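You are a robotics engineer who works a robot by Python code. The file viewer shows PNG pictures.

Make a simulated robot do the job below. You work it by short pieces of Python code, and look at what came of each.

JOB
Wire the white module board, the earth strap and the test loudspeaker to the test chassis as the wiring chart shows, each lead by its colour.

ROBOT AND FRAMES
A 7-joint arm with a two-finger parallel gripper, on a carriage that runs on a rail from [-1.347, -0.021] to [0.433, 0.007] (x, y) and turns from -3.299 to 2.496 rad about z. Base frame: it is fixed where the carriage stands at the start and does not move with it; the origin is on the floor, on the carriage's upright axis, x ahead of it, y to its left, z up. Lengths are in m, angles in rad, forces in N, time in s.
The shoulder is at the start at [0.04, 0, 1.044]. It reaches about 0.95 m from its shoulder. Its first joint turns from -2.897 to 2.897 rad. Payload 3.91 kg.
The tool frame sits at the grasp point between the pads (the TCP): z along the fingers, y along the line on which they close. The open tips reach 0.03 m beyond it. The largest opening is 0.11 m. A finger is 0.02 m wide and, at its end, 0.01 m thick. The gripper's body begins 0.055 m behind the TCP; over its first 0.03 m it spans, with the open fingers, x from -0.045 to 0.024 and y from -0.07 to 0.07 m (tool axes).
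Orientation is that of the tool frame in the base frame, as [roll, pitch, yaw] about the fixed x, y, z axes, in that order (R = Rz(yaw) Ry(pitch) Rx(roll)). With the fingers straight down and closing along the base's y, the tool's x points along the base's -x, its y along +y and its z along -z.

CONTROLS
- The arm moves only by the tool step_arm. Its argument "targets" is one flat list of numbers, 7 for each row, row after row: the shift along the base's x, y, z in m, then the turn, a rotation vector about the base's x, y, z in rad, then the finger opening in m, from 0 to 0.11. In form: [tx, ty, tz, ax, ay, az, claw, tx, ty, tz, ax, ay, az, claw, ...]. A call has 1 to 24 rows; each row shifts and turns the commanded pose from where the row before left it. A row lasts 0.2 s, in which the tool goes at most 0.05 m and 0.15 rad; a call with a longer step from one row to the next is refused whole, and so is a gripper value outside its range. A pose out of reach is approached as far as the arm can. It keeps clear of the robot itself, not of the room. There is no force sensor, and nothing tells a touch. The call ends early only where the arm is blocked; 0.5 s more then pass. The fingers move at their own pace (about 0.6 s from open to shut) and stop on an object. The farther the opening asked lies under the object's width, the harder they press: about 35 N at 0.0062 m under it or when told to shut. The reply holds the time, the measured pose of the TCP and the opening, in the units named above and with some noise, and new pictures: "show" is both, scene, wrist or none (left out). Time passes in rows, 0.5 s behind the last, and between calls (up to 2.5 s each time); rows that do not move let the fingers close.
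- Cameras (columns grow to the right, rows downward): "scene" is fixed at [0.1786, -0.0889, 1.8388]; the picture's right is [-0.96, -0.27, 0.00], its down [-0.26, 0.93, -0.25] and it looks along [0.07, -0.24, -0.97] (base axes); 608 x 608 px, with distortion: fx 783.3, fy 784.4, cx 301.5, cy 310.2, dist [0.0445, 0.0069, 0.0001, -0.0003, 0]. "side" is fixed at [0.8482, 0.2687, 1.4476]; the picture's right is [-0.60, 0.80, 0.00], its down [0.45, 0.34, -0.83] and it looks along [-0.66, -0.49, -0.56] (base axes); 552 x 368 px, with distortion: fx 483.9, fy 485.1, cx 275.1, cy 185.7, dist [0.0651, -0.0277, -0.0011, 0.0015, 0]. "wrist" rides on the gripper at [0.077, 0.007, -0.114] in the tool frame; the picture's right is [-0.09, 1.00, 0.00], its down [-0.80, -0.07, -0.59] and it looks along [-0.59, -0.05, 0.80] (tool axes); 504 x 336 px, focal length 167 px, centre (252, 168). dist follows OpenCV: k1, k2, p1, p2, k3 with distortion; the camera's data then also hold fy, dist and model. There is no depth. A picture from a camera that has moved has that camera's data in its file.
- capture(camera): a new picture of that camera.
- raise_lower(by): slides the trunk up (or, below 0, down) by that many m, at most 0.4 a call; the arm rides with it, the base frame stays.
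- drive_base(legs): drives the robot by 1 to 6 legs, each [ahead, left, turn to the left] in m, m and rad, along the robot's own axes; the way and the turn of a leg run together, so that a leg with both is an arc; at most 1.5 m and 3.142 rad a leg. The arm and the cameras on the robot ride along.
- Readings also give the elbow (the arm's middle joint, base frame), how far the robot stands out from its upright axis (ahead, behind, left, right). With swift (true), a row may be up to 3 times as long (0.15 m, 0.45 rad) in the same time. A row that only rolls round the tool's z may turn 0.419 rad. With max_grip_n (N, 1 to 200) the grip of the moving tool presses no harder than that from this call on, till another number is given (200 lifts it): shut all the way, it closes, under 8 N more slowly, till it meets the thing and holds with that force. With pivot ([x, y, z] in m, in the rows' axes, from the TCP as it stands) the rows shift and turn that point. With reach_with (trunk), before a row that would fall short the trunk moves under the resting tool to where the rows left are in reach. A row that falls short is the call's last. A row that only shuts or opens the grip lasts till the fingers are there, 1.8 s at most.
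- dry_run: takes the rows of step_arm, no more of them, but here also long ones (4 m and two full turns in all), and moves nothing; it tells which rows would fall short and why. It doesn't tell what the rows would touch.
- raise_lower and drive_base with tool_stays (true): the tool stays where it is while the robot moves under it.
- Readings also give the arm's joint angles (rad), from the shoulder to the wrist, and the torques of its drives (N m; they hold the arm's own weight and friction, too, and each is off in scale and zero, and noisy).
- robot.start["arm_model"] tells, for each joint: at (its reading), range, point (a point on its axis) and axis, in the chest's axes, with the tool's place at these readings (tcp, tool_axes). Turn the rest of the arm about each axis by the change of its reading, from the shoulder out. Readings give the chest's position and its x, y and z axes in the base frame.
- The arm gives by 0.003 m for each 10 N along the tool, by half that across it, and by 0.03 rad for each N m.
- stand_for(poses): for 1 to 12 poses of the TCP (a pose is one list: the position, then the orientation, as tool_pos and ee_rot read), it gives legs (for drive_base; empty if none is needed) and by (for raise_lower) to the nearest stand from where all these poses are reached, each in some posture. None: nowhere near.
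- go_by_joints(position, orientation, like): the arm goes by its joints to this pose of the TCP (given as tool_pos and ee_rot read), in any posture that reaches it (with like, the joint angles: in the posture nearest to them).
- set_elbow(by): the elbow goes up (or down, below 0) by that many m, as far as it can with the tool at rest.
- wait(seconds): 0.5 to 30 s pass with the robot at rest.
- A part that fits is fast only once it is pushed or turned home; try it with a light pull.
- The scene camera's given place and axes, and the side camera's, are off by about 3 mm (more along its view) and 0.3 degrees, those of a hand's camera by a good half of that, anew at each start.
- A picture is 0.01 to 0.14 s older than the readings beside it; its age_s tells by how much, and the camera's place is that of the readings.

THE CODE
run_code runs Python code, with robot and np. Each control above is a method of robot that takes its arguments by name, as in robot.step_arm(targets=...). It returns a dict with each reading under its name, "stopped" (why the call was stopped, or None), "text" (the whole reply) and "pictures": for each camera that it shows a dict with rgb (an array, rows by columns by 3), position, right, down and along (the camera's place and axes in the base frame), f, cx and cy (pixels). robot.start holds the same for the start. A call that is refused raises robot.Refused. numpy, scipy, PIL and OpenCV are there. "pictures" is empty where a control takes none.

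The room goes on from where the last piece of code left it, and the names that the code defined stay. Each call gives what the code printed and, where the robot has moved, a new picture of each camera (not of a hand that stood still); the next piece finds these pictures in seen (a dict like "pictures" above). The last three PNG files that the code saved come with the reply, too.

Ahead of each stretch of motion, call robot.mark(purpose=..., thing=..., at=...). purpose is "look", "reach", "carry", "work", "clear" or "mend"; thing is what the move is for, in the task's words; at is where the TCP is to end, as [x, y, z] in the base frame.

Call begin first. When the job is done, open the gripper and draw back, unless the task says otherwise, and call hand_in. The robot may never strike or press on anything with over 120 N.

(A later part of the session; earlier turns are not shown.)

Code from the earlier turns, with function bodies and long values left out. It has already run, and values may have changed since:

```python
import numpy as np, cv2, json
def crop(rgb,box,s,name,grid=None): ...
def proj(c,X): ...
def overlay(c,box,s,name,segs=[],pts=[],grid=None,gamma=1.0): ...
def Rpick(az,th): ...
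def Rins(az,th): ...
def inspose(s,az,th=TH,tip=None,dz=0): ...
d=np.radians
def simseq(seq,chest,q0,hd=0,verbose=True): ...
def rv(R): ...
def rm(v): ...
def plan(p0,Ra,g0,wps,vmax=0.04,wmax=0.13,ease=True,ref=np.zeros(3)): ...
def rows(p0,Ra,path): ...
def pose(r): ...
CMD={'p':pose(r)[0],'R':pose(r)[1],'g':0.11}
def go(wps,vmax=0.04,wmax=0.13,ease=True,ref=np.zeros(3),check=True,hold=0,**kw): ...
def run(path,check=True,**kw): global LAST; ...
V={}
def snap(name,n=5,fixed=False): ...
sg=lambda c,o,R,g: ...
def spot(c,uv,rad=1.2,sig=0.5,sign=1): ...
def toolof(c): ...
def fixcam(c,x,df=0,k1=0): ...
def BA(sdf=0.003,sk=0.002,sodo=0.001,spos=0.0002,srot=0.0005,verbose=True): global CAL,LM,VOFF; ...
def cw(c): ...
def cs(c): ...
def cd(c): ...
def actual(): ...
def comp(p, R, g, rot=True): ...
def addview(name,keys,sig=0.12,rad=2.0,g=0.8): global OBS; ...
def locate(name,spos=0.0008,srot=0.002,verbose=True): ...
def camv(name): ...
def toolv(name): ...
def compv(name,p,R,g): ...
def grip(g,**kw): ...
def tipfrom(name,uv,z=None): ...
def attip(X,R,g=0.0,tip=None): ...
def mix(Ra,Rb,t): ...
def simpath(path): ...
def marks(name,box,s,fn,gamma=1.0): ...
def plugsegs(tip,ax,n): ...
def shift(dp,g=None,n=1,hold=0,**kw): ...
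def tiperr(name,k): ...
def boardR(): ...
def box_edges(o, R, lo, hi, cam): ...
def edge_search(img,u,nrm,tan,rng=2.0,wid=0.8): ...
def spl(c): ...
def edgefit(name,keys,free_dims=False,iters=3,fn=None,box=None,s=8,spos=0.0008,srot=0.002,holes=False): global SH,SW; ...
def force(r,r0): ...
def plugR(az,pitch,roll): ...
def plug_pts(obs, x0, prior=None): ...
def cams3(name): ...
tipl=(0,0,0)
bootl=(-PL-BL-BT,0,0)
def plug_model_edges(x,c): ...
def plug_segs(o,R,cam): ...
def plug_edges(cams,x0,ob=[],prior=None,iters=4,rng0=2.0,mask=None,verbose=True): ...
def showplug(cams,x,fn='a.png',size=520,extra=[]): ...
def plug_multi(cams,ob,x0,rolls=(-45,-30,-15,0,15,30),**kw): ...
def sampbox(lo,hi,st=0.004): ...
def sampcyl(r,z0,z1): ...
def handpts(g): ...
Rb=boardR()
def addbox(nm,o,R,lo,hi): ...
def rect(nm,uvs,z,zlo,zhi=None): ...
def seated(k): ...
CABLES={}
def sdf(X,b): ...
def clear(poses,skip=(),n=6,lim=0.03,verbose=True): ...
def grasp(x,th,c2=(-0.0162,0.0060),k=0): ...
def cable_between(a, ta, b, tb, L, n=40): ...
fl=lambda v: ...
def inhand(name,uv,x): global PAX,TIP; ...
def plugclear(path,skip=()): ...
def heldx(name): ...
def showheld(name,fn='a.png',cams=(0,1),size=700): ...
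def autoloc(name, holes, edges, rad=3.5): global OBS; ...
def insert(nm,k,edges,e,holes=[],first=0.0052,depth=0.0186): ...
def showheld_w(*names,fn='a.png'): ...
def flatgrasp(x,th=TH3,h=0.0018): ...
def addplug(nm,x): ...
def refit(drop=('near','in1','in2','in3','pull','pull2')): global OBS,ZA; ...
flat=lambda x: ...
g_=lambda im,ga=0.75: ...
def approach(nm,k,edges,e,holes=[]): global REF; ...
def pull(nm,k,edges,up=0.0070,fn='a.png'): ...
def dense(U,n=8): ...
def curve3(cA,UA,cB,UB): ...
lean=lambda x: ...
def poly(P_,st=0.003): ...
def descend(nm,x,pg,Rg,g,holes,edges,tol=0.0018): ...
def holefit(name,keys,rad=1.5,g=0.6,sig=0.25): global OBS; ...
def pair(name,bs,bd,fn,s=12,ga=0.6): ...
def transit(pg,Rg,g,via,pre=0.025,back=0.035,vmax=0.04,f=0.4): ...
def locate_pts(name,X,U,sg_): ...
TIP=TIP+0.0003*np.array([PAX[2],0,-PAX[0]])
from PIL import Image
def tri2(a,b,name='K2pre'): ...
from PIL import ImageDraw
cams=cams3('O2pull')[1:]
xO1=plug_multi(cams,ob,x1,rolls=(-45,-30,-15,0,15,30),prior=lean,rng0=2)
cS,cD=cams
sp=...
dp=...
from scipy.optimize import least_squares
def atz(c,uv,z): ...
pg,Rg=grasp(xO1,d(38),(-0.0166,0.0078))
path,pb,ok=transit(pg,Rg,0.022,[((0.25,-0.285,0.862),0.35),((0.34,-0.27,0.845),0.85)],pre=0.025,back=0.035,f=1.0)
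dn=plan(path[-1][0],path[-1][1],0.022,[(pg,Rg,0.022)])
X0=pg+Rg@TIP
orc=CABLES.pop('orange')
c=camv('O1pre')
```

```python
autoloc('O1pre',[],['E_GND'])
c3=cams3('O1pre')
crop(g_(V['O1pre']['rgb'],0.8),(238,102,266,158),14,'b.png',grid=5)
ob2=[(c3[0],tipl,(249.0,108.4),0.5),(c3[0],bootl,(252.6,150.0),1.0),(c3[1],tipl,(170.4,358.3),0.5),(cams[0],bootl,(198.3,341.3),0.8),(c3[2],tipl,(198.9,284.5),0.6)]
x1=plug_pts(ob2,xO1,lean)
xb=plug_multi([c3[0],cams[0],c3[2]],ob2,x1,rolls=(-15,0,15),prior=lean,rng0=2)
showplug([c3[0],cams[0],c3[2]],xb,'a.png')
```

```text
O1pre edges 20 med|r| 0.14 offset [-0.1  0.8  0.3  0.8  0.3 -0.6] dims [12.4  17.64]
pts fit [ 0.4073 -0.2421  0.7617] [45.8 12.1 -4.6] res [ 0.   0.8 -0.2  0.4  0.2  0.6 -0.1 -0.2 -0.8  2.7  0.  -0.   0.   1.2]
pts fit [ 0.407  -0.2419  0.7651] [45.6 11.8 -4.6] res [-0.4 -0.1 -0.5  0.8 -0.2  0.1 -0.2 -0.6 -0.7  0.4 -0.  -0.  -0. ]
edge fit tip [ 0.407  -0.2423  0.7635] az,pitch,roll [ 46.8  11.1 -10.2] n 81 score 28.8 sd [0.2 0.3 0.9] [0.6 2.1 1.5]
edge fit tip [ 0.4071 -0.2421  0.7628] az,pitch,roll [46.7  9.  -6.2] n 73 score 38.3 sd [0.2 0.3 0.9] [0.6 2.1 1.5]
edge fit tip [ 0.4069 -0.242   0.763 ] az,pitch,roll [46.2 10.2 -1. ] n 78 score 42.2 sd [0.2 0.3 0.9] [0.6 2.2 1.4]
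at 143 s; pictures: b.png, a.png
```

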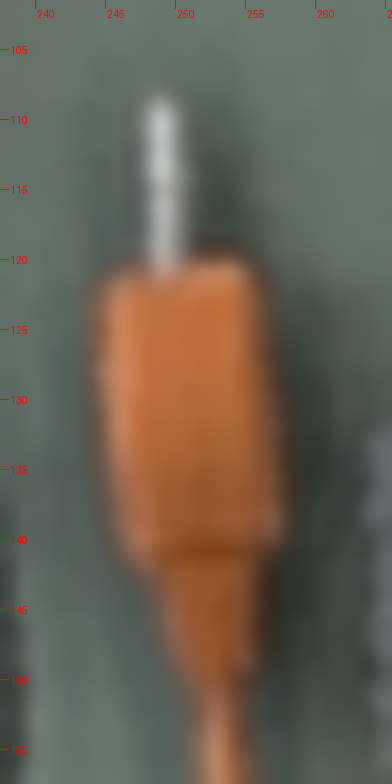

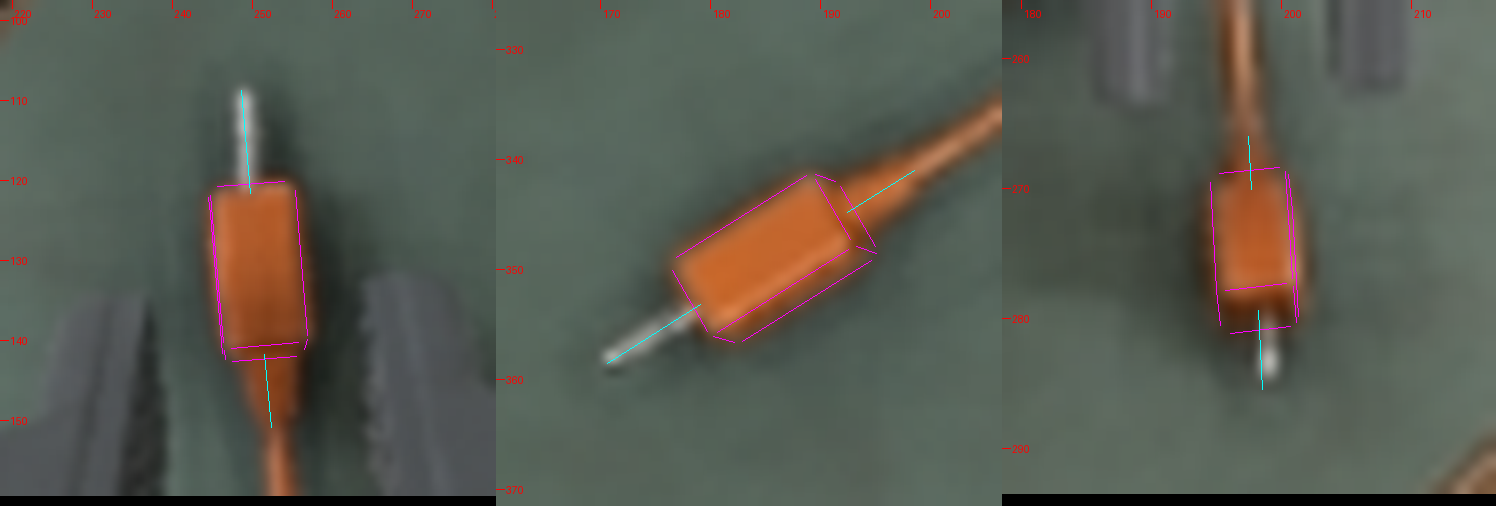

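```python
xO1=np.array([0.4070,-0.2420,0.7635,d(46.2),d(8.8),0.0])
pg,Rg=grasp(xO1,d(38),(-0.0166,0.0078)); print(pg)
robot.mark(purpose='reach',thing='second orange plug',at=fl(pg))
descend('O1',xO1,pg,Rg,0.022,[],['E_GND'],tol=0.0022)
```

```text
[ 0.38029967 -0.26984285  0.79505681]
  clear mm: f+/table 4.8@0, f-/table 4.8@0, f-/orange 11.1@0, f+/orange 11.5@0, box/orange 25.0@0, body/plug@M_GND 28.4@0
t 144.8 rows 4 tcp [ 0.3796 -0.2689  0.7952] err mm [-1.5  0.2 -0.4] rot err [-0.0048  0.0003 -0.0031] g 0.0229 stopped None
  q [0.22, 1.049, -0.606, 1.538, 1.304, 1.063, 0.869] tau [1.12, -25.12, -3.81, -6.01, 0.53, 0.52, -0.08] elbow [0.17, -0.1, 1.2049] chest [-0.2024, -0.0025, 1.0433]
O1down cam in tool [ 0.0774  0.0083 -0.1144] [ 0.002  -0.0007 -0.0002]
O1down edges 29 med|r| 0.12 offset [-0.   0.3  0.   0.2  0.  -0.4] dims [12.4 17.5]
tool err mm [ 0.5 -0.3  0.7]
t 145.4 rows 1 tcp [ 0.3796 -0.2689  0.7952] err mm [-1.5  0.2 -0.4] rot err [-0.0048  0.0003 -0.0031] g 0.0107 stopped None
  q [0.218, 1.049, -0.606, 1.539, 1.304, 1.063, 0.869] tau [0.96, -24.65, -3.65, -5.55, 0.46, 0.57, -0.01] elbow [0.17, -0.1, 1.2049] chest [-0.2025, -0.0025, 1.0433]
O1grip cam in tool [ 0.0775  0.0082 -0.1143] [ 0.002  -0.0007 -0.0002]
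O1grip edges 29 med|r| 0.09 offset [-0.   0.4  0.1  0.2  0.1 -0.5] dims [12.4 17.7]
at 145 s; pictures: scene, wrist, side, a.png
```

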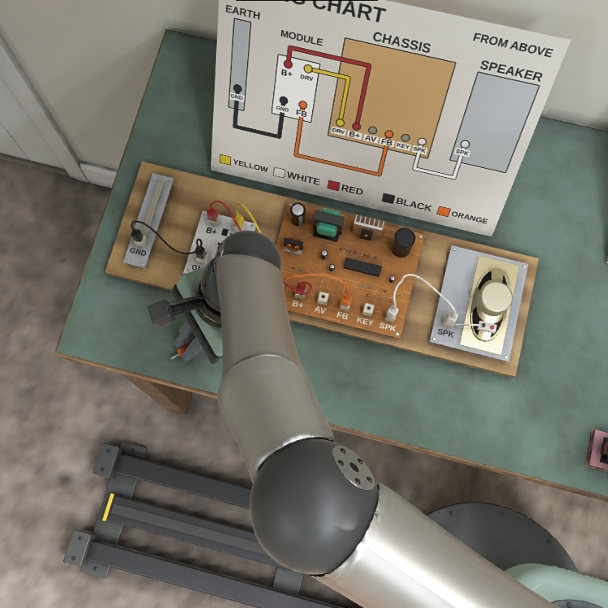

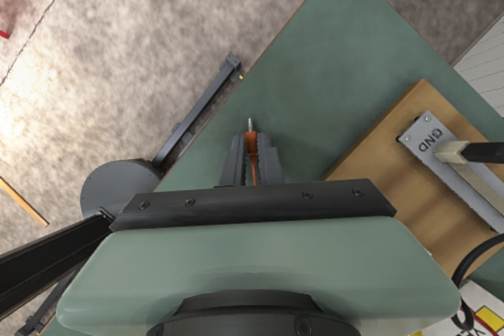

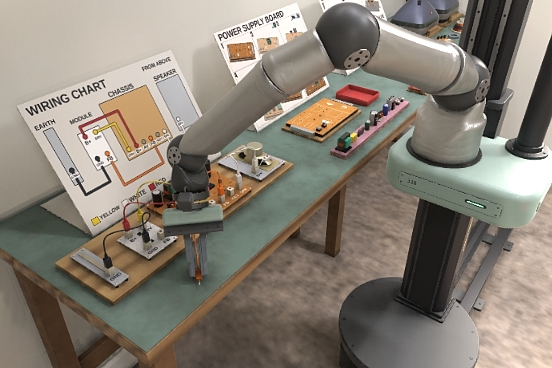

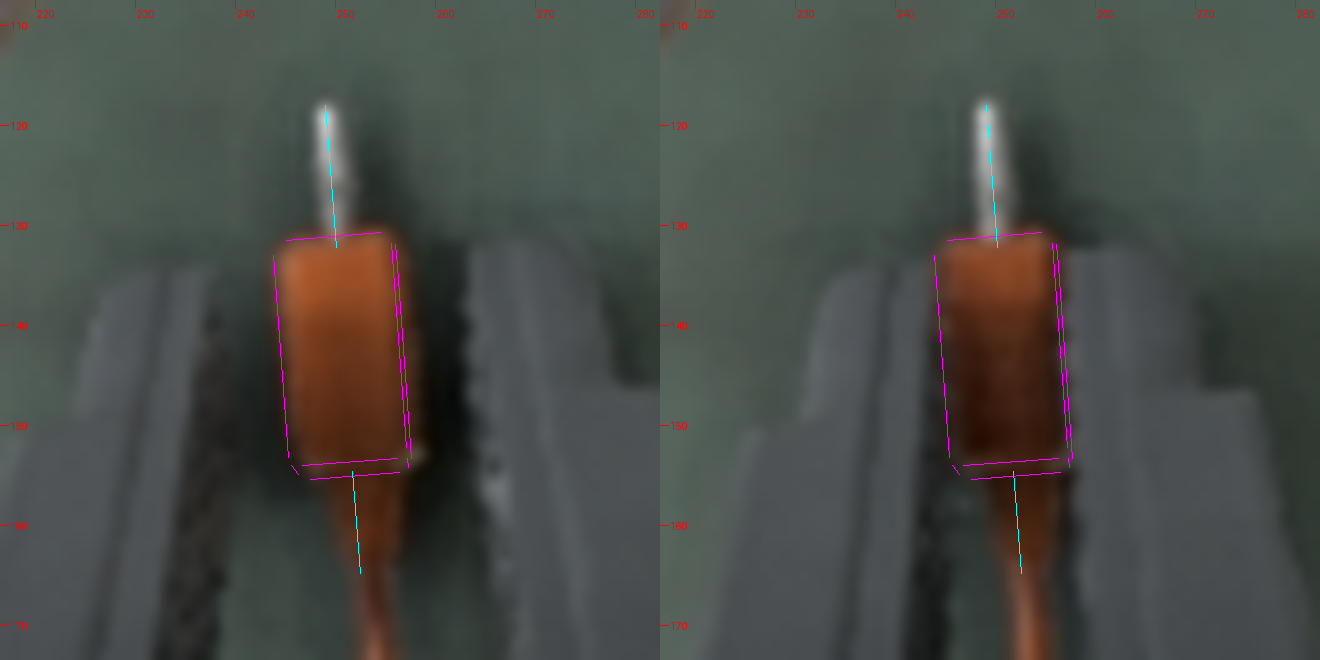

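```python
th=inhand('O1grip',(249.1,117.6),xO1)
k='M_FB'
Ra=CMD['R'].copy(); Ri=Rins(d(87),th)
X0=CMD['p']+Ra@TIP
wps=[attip(X0+[-0.003,-0.005,0.022],mix(Ra,Ri,0.05)),attip([0.385,-0.295,0.812],mix(Ra,Ri,0.5)),attip([0.368,-0.365,0.822],mix(Ra,Ri,0.93)),attip(LM[k]+[0.0005,0,0.014],Ri)]
path=plan(CMD['p'],CMD['R'],0,wps,ref=TIP,vmax=0.03)
orc=CABLES.pop('orange')
print(len(path)); simpath(path); clear(path); plugclear(path)
assert abs(np.degrees(th)-38)<3
THING='orange plug into module FB'
robot.mark(purpose='carry',thing=THING,at=fl(path[-1][0]))
run(path)
snap('O1hov',fixed=True)
ED=['M_FB','M_GND','C_DRV','E_GND','C_B+']
autoloc('O1hov',[],ED)
e=tiperr('O1hov',k)
showheld('O1hov')
def socketsover(name,keys,box,s=8,fn='b.png'):
    c=camv(name)
    crop(g_(V[name]['rgb'],0.6),box,s,fn,grid=10)
    im=Image.open(fn); dr=ImageDraw.Draw(im)
    for kk in keys:
        o=LM[kk]; h=0.0063
        P_=[o+Rb@np.array([sx*h,sy*h,z]) for z in (0,-0.017) for sx,sy in ((-1,1),(1,1),(1,-1),(-1,-1))]
        for a,b in ((0,1),(4,5),(0,4),(1,5),(1,2),(0,3),(2,3)):
            ua=np.ravel(proj(c,P_[a])); ub=np.ravel(proj(c,P_[b]))
            dr.line([((ua[0]+0.5-box[0])*s,(ua[1]+0.5-box[1])*s),((ub[0]+0.5-box[0])*s,(ub[1]+0.5-box[1])*s)],fill=(255,0,255))
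    im.save(fn)
socketsover('O1hov',ED,(150,65,380,140),s=7)
```

```text
TIP [ 0.0185 -0.0007  0.047 ] theta 37.8 c2 along -0.0171 up 0.0082
14
sim end q [-0.36  1.4  -1.23  1.57  0.58  0.52  1.04] max step 0.08 min|q6| 0.52 err 0.0
  clear mm: f+/plug@M_GND 14.4@13, f-/red 18.4@13, f+/black 20.2@13, f-/table 22.8@0, f+/table 23.2@0, f+/red 30.0@13
  plug clear [(np.float64(12.6), 'M_FB', 13), (np.float64(16.8), 'table', 0), (np.float64(18.9), 'M_FB', 12), (np.float64(24.0), 'plug@M_GND', 12)]
t 148.7 rows 14 tcp [ 0.3666 -0.3616  0.8555] err mm [-1.6  1.  -0.5] rot err [-0.0005  0.0053 -0.0012] g 0.0107 stopped None
  q [-0.365, 1.412, -1.241, 1.571, 0.607, 0.532, 1.021] tau [0.62, -23.05, -9.93, -2.76, -0.5, -0.26, 0.05] elbow [0.2039, 0.0993, 1.0907] chest [-0.2013, -0.0028, 1.0415]
O1hov cam in tool [ 0.0758  0.0081 -0.1146] [ 0.0005  0.0006 -0.0002]
O1hov edges 114 med|r| 0.19 offset [-0.6  0.5  0.5  0.9 -4.3 -6. ] dims [12.43 16.26]
O1hov tip-socket mm [ 0.8   0.1  15.28] axis [ 0.0009 -0.0008 -1.    ]
at 149 s; pictures: scene, wrist, side, a.png, b.png
```

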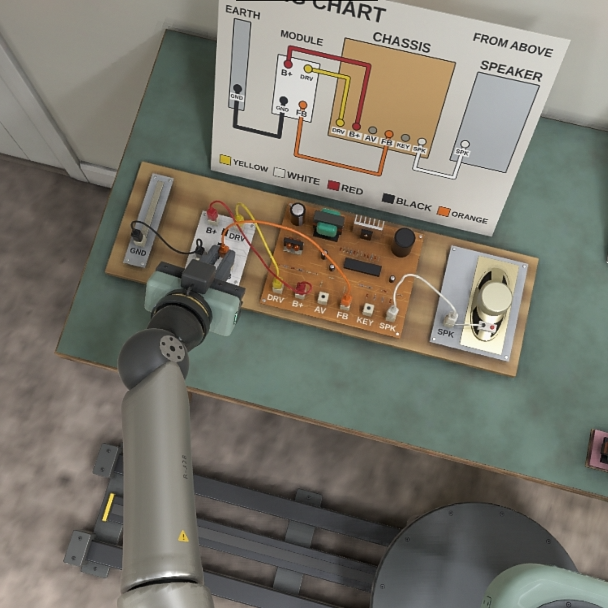

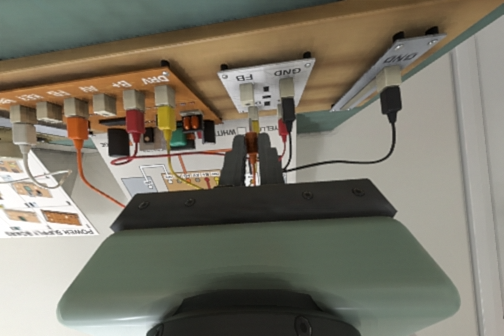

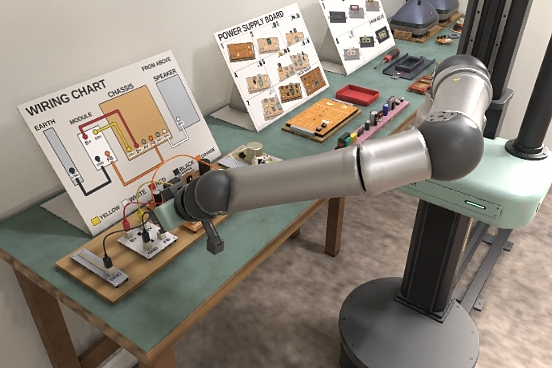

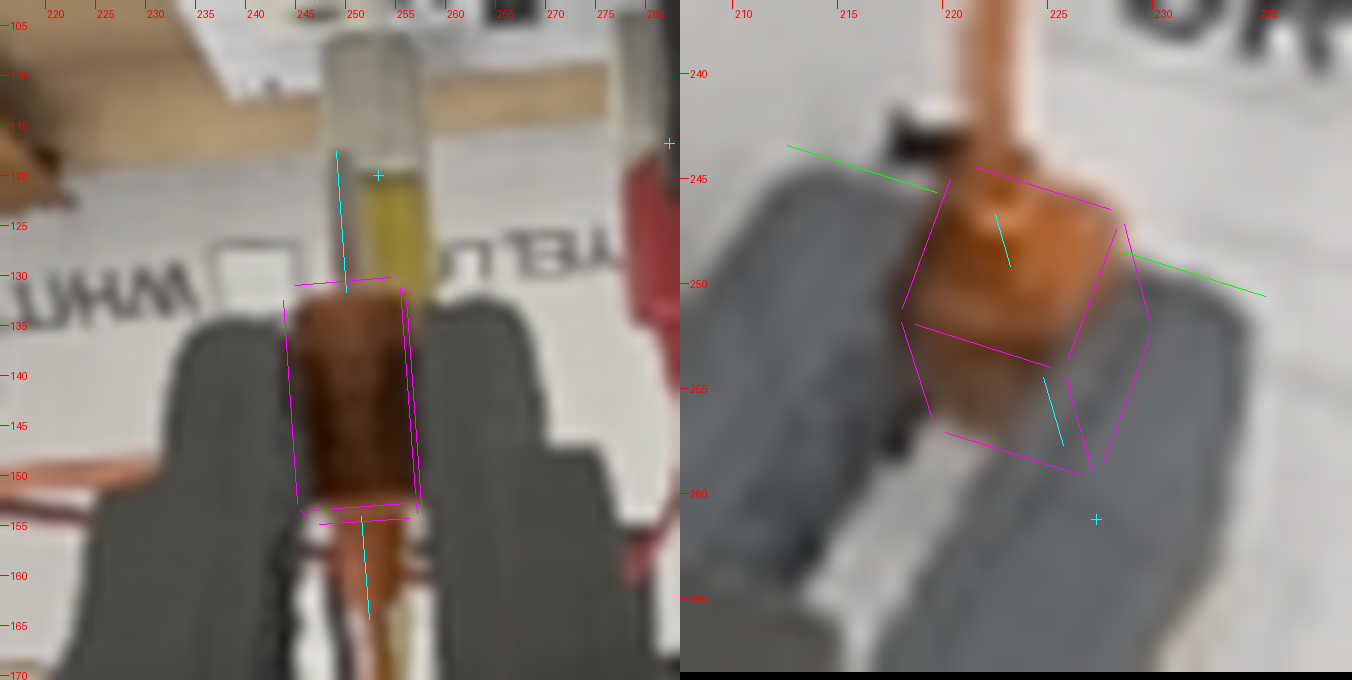

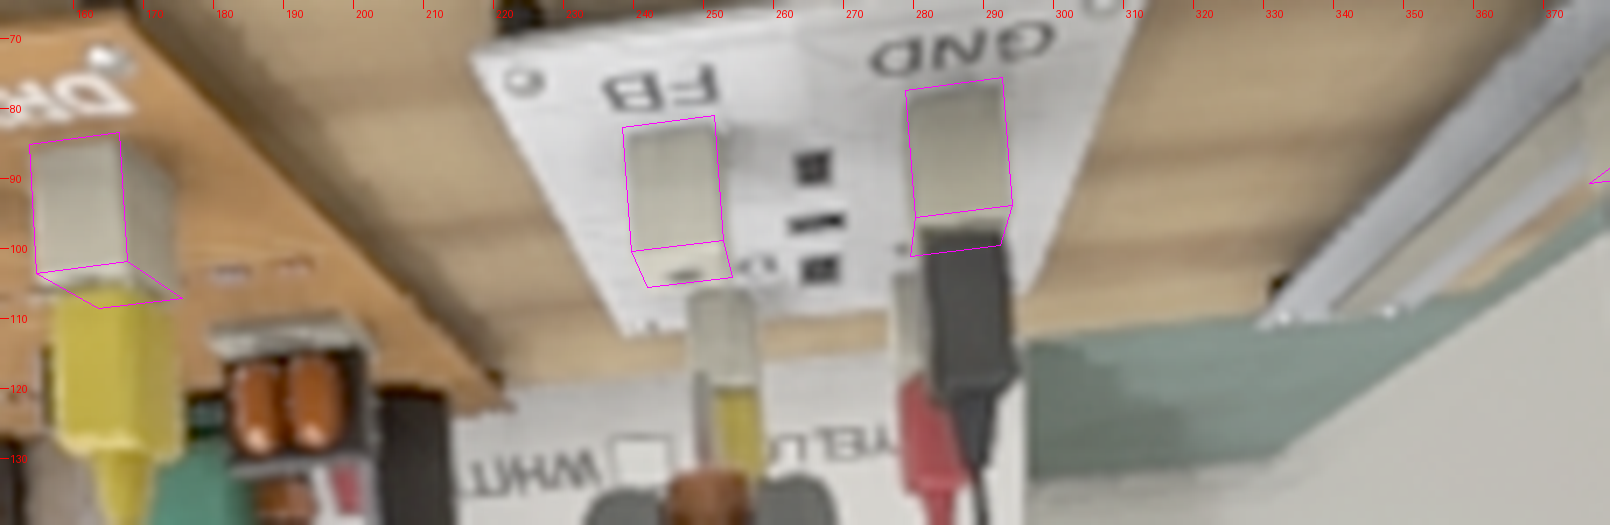

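```python
print(plug_segs(xO1)[0])
snap('O1hov2',n=8)
ED2=['M_FB','M_GND','C_DRV','E_GND','C_B+','C_AV']
autoloc('O1hov2',[],ED2); tiperr('O1hov2',k)
def sockover(name,keys,box,s=8,fn='b.png'):
    segs=[]
    for kk in keys:
        o=LM[kk]; h=0.0063
        P_=[o+Rb@np.array([sx*h,sy*h,z]) for z in (0,-0.017) for sx,sy in ((-1,1),(1,1),(1,-1),(-1,-1))]
        for a,b in ((0,1),(4,5),(0,4),(1,5),(1,2),(0,3),(2,3)): segs.append((P_[a],P_[b],plug_segs(xO1)[0][2]))
    overlay(camv(name),box,s,fn,segs=segs,grid=10,gamma=0.7)
try:
    sockover('O1hov2',ED2,(150,65,310,125),s=10)
except Exception as ex:
    print(ex)
print(np.ravel(proj(camv('O1hov2'),LM['M_FB'])), camv('O1hov2').keys())
```

```text
Traceback (most recent call last):
  File "code117", line 1, in <module>
    print(plug_segs(xO1)[0])
          ~~~~~~~~~^^^^^
TypeError: plug_segs() missing 2 required positional arguments: 'R' and 'cam'
at 149 s; pictures: none, as the robot has not moved
```

```python
sg=plug_segs(xO1[:3],plugR(*xO1[3:]),camv('O1hov'))[0]; print(sg)
snap('O1hov2',n=8)
ED2=['M_FB','M_GND','C_DRV','E_GND','C_B+','C_AV']
autoloc('O1hov2',[],ED2); tiperr('O1hov2',k)
def sockover(name,keys,box,s=8,fn='b.png'):
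    segs=[]
    for kk in keys:
        o=LM[kk]; h=0.0063
        P_=[o+Rb@np.array([sx*h,sy*h,z]) for z in (0,-0.017) for sx,sy in ((-1,1),(1,1),(1,-1),(-1,-1))]
        for a,b in ((0,1),(4,5),(0,4),(1,5),(1,2),(0,3),(2,3)): segs.append((P_[a],P_[b])+tuple(sg[2:]))
    overlay(camv(name),box,s,fn,segs=segs,grid=10,gamma=0.7)
sockover('O1hov2',ED2,(150,65,310,125),s=10)
print(np.ravel(proj(camv('O1hov2'),LM['M_FB'])))
```

```text
(array([ 0.38792073, -0.27016956,  0.7736809 ]), array([ 0.40119024, -0.25633224,  0.77071298]))
O1hov2 cam in tool [ 0.0758  0.0081 -0.1146] [ 0.0005  0.0006 -0.0002]
O1hov2 edges 148 med|r| 0.24 offset [-0.3 -0.   0.5  0.1 -2.7 -5.6] dims [12.41 16.93]
O1hov2 tip-socket mm [ 0.85  0.14 14.62] axis [ 0.0005  0.0002 -1.    ]
[247.21036335 103.00303431]
at 149 s; pictures: b.png
```

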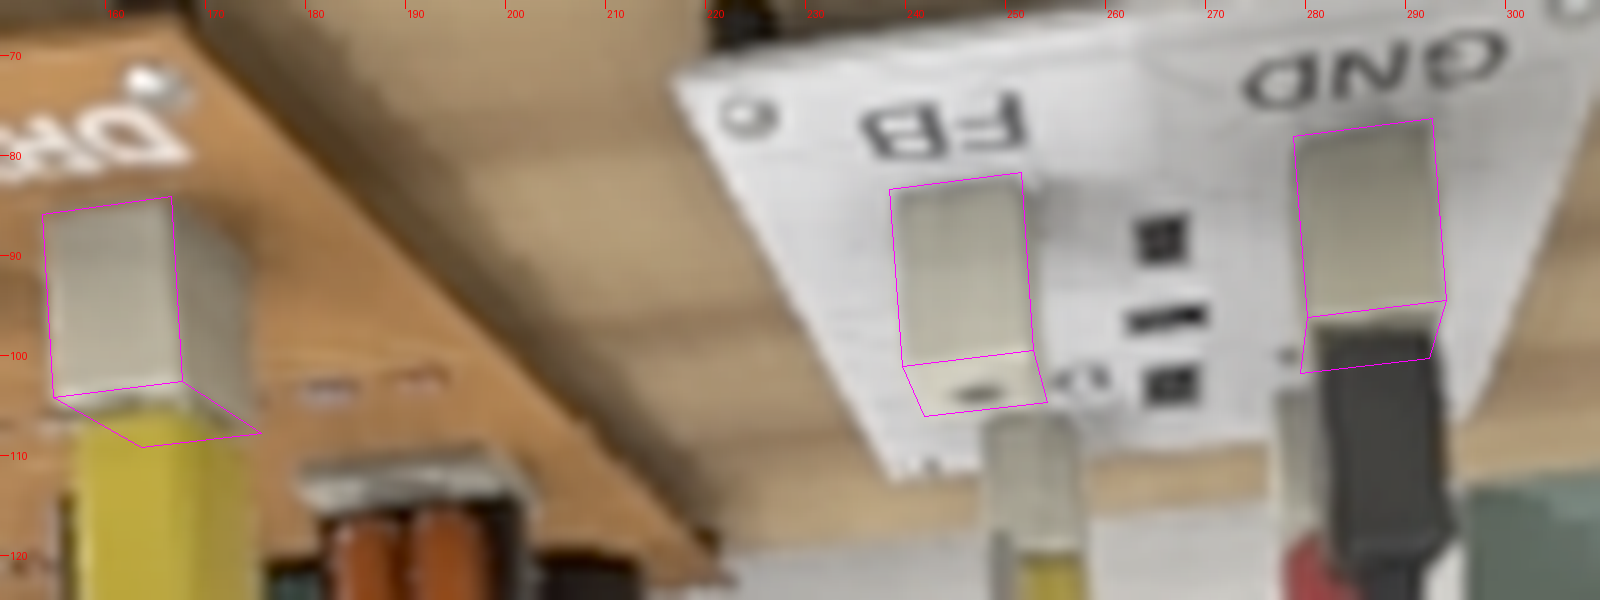

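```python
TIP[1]=-0.0003
ED=ED2
e=tiperr('O1hov2',k)
e=approach('O1',k,ED,e)
showheld('O1near','b.png')
sockover('O1near',ED,(190,80,310,140),s=10,fn='c.png')
if np.linalg.norm(e[:2])<0.0012 and 0.0012<e[2]<0.0042:
    insert('O1',k,ED[1:],e,depth=0.0193)
```

```text
O1hov2 tip-socket mm [ 1.28  0.12 14.62] axis [ 0.0005  0.0002 -1.    ]
t 149.3 rows 2 tcp [ 0.3661 -0.3631  0.8438] err mm [-0.8 -0.4 -0.1] rot err [0.0004 0.0034 0.0001] g 0.0107 stopped None
  q [-0.361, 1.428, -1.229, 1.569, 0.614, 0.52, 1.031] tau [0.93, -23.07, -9.32, -2.64, -0.33, -0.28, -0.02] elbow [0.2065, 0.0967, 1.0847] chest [-0.2012, -0.0028, 1.0415]
O1near cam in tool [ 0.0782  0.0079 -0.1145] [ 0.003   0.0009 -0.0006]
O1near edges 152 med|r| 0.24 offset [-0.8  1.9  0.6  1.1 -2.5 -6.2] dims [12.42 16.84]
O1near tip-socket mm [-0.35 -0.08  2.97] axis [ 0.0011  0.0005 -1.    ]
t 150.4 rows 3 tcp [ 0.3674 -0.362   0.837 ] err mm [0.1 0.6 1.3] rot err [-0.0017  0.0023  0.0017] g 0.0107 stopped None
  q [-0.36, 1.443, -1.223, 1.564, 0.618, 0.513, 1.042] tau [1.39, -21.82, -8.02, -2.06, -0.16, -0.03, -0.08] elbow [0.2061, 0.0968, 1.0789] chest [-0.2013, -0.0027, 1.0415]
force on the thing N [-0.4 -0.8 -2.8]
O1in1 cam in tool [ 0.0768  0.0068 -0.1135] [ 0.0032 -0.0017  0.0006]
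O1in1 edges 131 med|r| 0.26 offset [-0.5  0.3  0.5  0.2 -1.3 -5.6] dims [12.38 16.62]
O1in1 tip-socket mm [-0.01 -0.56 -4.68] axis [ 0.0023 -0.0033 -1.    ]
t 151.6 rows 5 tcp [ 0.3659 -0.3631  0.8283] err mm [-1.4 -0.5  6.7] rot err [-0.0148  0.001   0.0002] g 0.0107 stopped None
  q [-0.363, 1.468, -1.222, 1.559, 0.621, 0.506, 1.063] tau [0.67, -16.61, -1.61, -2.01, 0.86, 0.76, -0.03] elbow [0.2035, 0.0995, 1.0715] chest [-0.2034, -0.0028, 1.0425]
force on the thing N [  0.8  -1.2 -15.2]
O1in2 cam in tool [ 0.0785  0.0082 -0.1154] [ 0.0022  0.0006 -0.    ]
O1in2 edges 125 med|r| 0.21 offset [-0.4  0.8  1.2  0.7 -1.7 -1. ] dims [12.37 17.11]
O1in2 tip-socket mm [  0.08  -0.4  -13.03] axis [-0.0008 -0.0141 -0.9999]
at 152 s; pictures: scene, wrist, side, b.png, c.png, a.png
```

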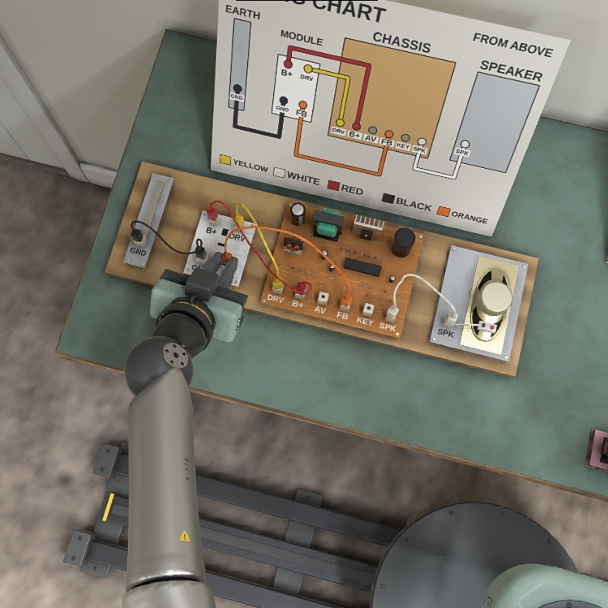

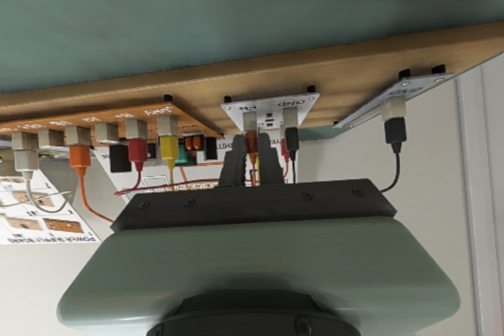

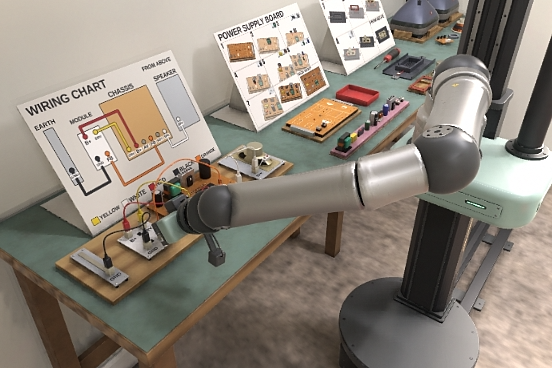

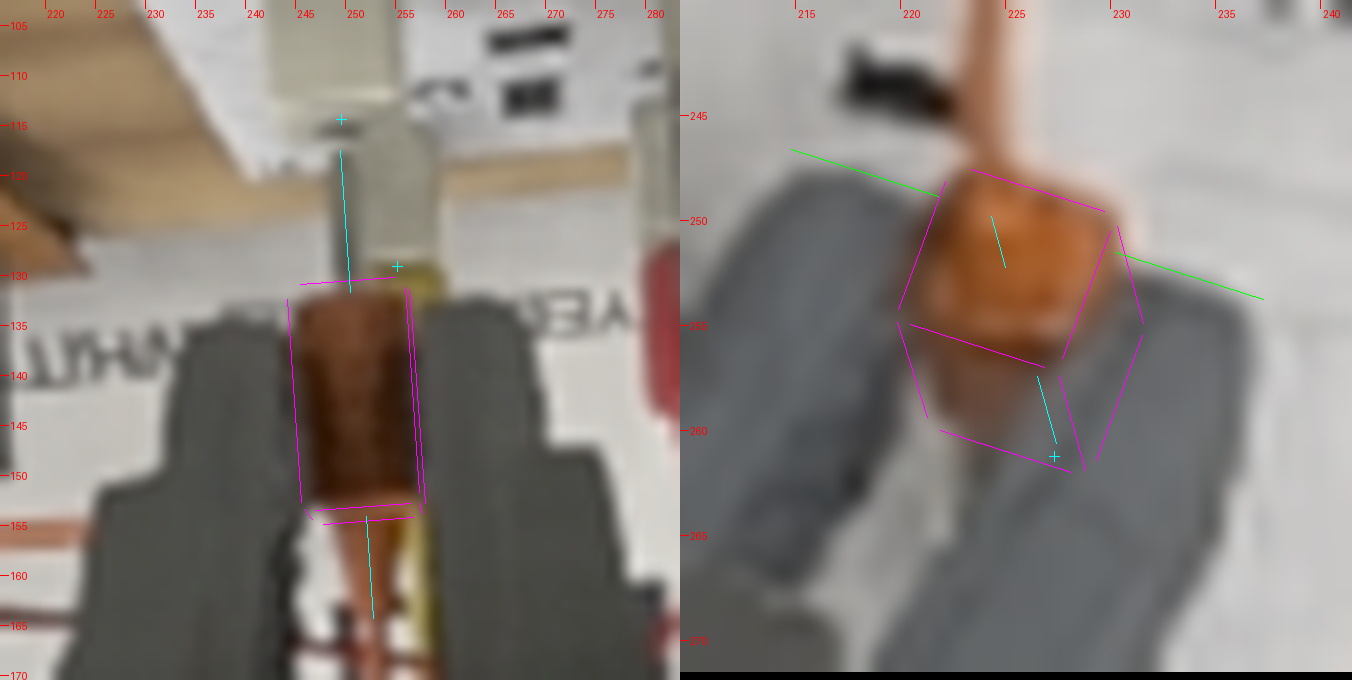

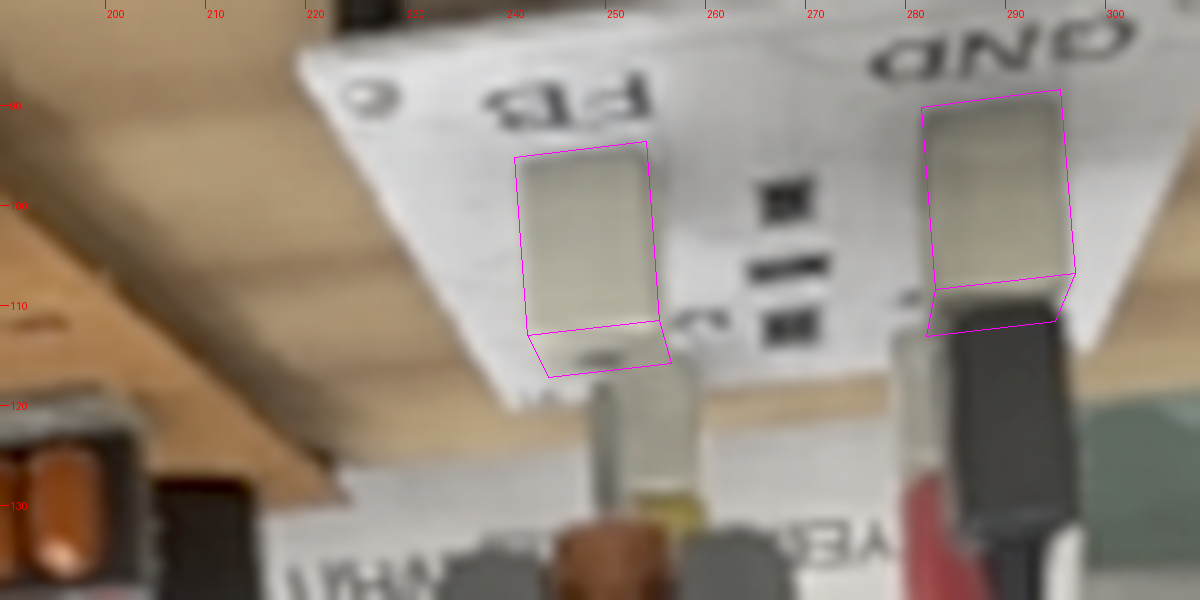

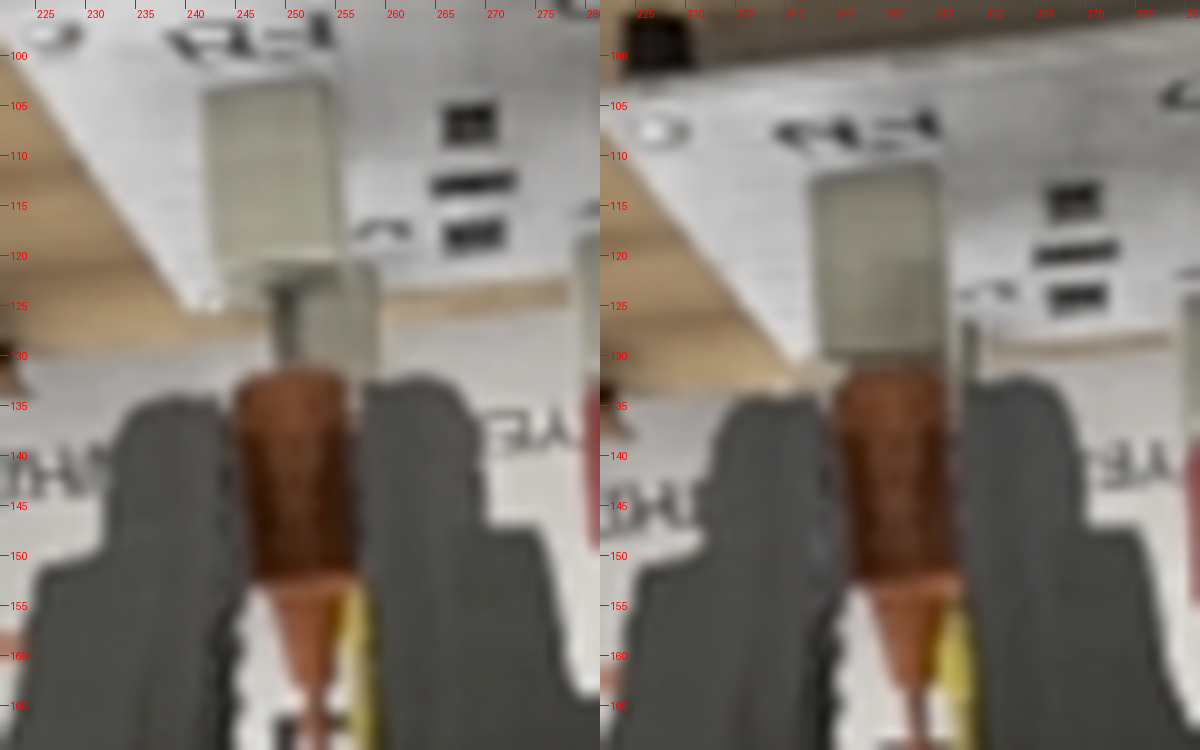

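```python
pull('O1',k,ED[1:],up=0.0084)
```

```text
t 152.3 rows 2 tcp [ 0.3659 -0.3636  0.8288] err mm [-1.4 -1.  -1.2] rot err [-0.0008  0.001   0.0023] g 0.0107 stopped None
  q [-0.356, 1.452, -1.215, 1.56, 0.62, 0.508, 1.049] tau [1.49, -24.75, -11.41, -2.69, -0.67, -0.34, -0.1] elbow [0.2039, 0.0954, 1.0741] chest [-0.2028, -0.0041, 1.0422]
force on the thing N [-1.   0.4  4.1]
O1pull cam in tool [ 0.078   0.0088 -0.1144] [ 0.0051  0.0002 -0.0015]
O1pull edges 128 med|r| 0.2 offset [-0.9  0.8  0.1  0.9 -1.5 -4.2] dims [12.37 16.98]
O1pull tip-socket mm [  0.03  -0.29 -12.93] axis [-0.0005 -0.0008 -1.    ]
at 152 s; pictures: scene, wrist, side, a.png
```

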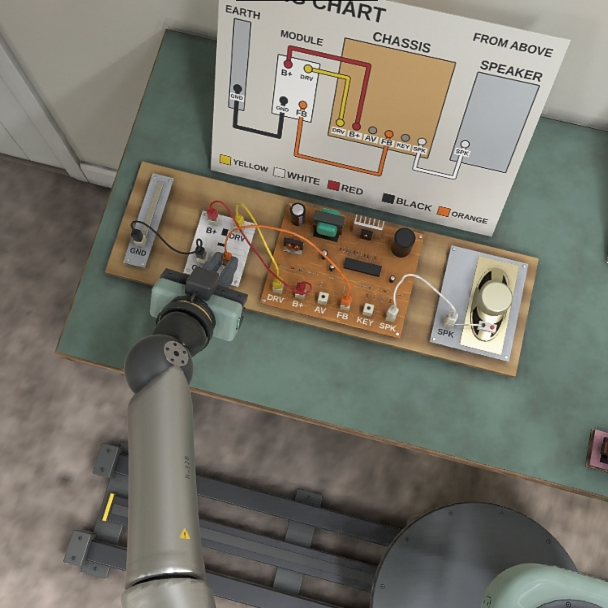

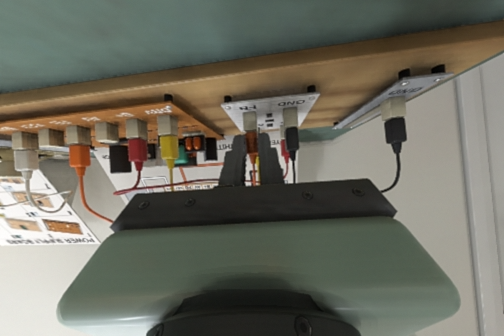

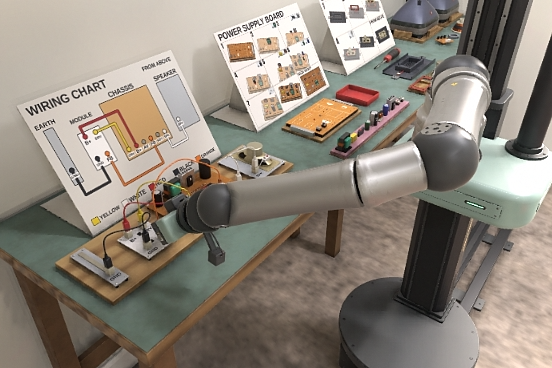

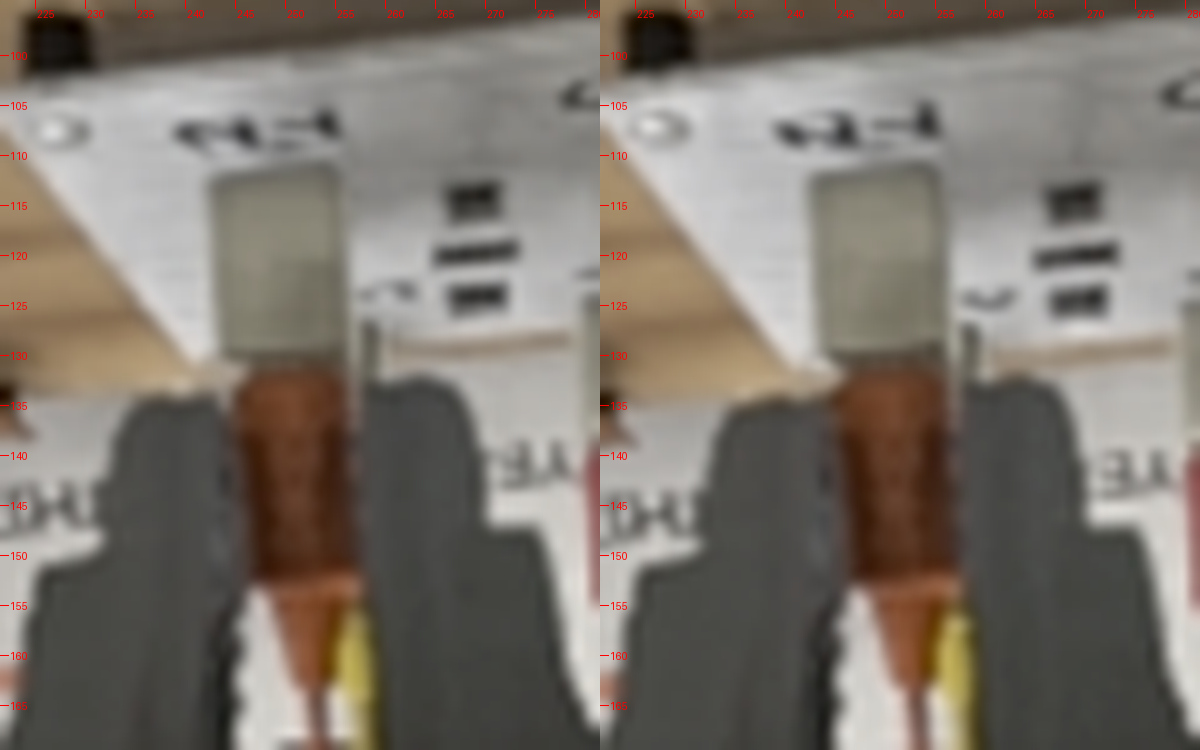

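```python
p0=CMD['p'].copy(); R0=CMD['R'].copy()
pb=p0-0.04*R0[:,2]; pe=p0-0.17*R0[:,2]+np.array([-0.01,0,0.0])
path=plan(p0,R0,0.021,[(pb,R0,0.021),(pe,R0,0.06)],vmax=0.04)
clear(path); simpath(path); print(pe)
robot.mark(purpose='clear',thing='orange plug in module FB',at=fl(pe))
grip(0.021)
run(path)
snap('end',n=8,fixed=True)
crop(g_(V['end']['scene']['rgb'],0.85),(105,170,545,380),3,'a.png')
crop(g_(V['end']['rgb'],0.8),(0,0,420,190),4,'b.png')
crop(g_(V['end']['side']['rgb'],0.85),(50,130,300,310),6,'c.png')
```

```text
clear mm: f-/plug@M_FB 4.7@0, f+/plug@M_FB 5.7@0, f+/plug@M_GND 10.1@0, f+/black 16.9@0, f+/M_FB 22.5@0, f-/M_FB 22.7@0
sim end q [ 0.32  0.65 -0.12  1.55  0.09  0.94 -0.47] max step 1.69 min|q6| 0.91 err 0.0
[ 0.36429266 -0.22843799  0.93417739]
t 153.0 rows 1 tcp [ 0.3667 -0.3624  0.831 ] err mm [-0.6  0.2  1. ] rot err [-0.0029 -0.0008 -0.0002] g 0.0209 stopped None
  q [-0.36, 1.45, -1.216, 1.564, 0.62, 0.504, 1.051] tau [0.62, -23.05, -9.13, -2.16, -0.3, -0.36, -0.07] elbow [0.2077, 0.0981, 1.0768] chest [-0.2031, -0.004, 1.0426]
t 154.6 rows 6 tcp [ 0.3648 -0.2275  0.9348] err mm [0.5 0.9 0.6] rot err [-0.0028  0.0011 -0.0007] g 0.0598 stopped None
  q [-0.696, 1.309, -1.372, 1.721, 0.518, 0.721, 1.112] tau [1.2, -20.07, -9.85, -3.12, -0.62, -0.1, 0.01] elbow [0.1454, 0.2043, 1.1346] chest [-0.203, -0.004, 1.0425]
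end cam in tool [ 0.0774  0.0077 -0.1147] [ 0.0025 -0.0028 -0.0007]
at 155 s; pictures: scene, wrist, side, a.png, b.png, c.png
```

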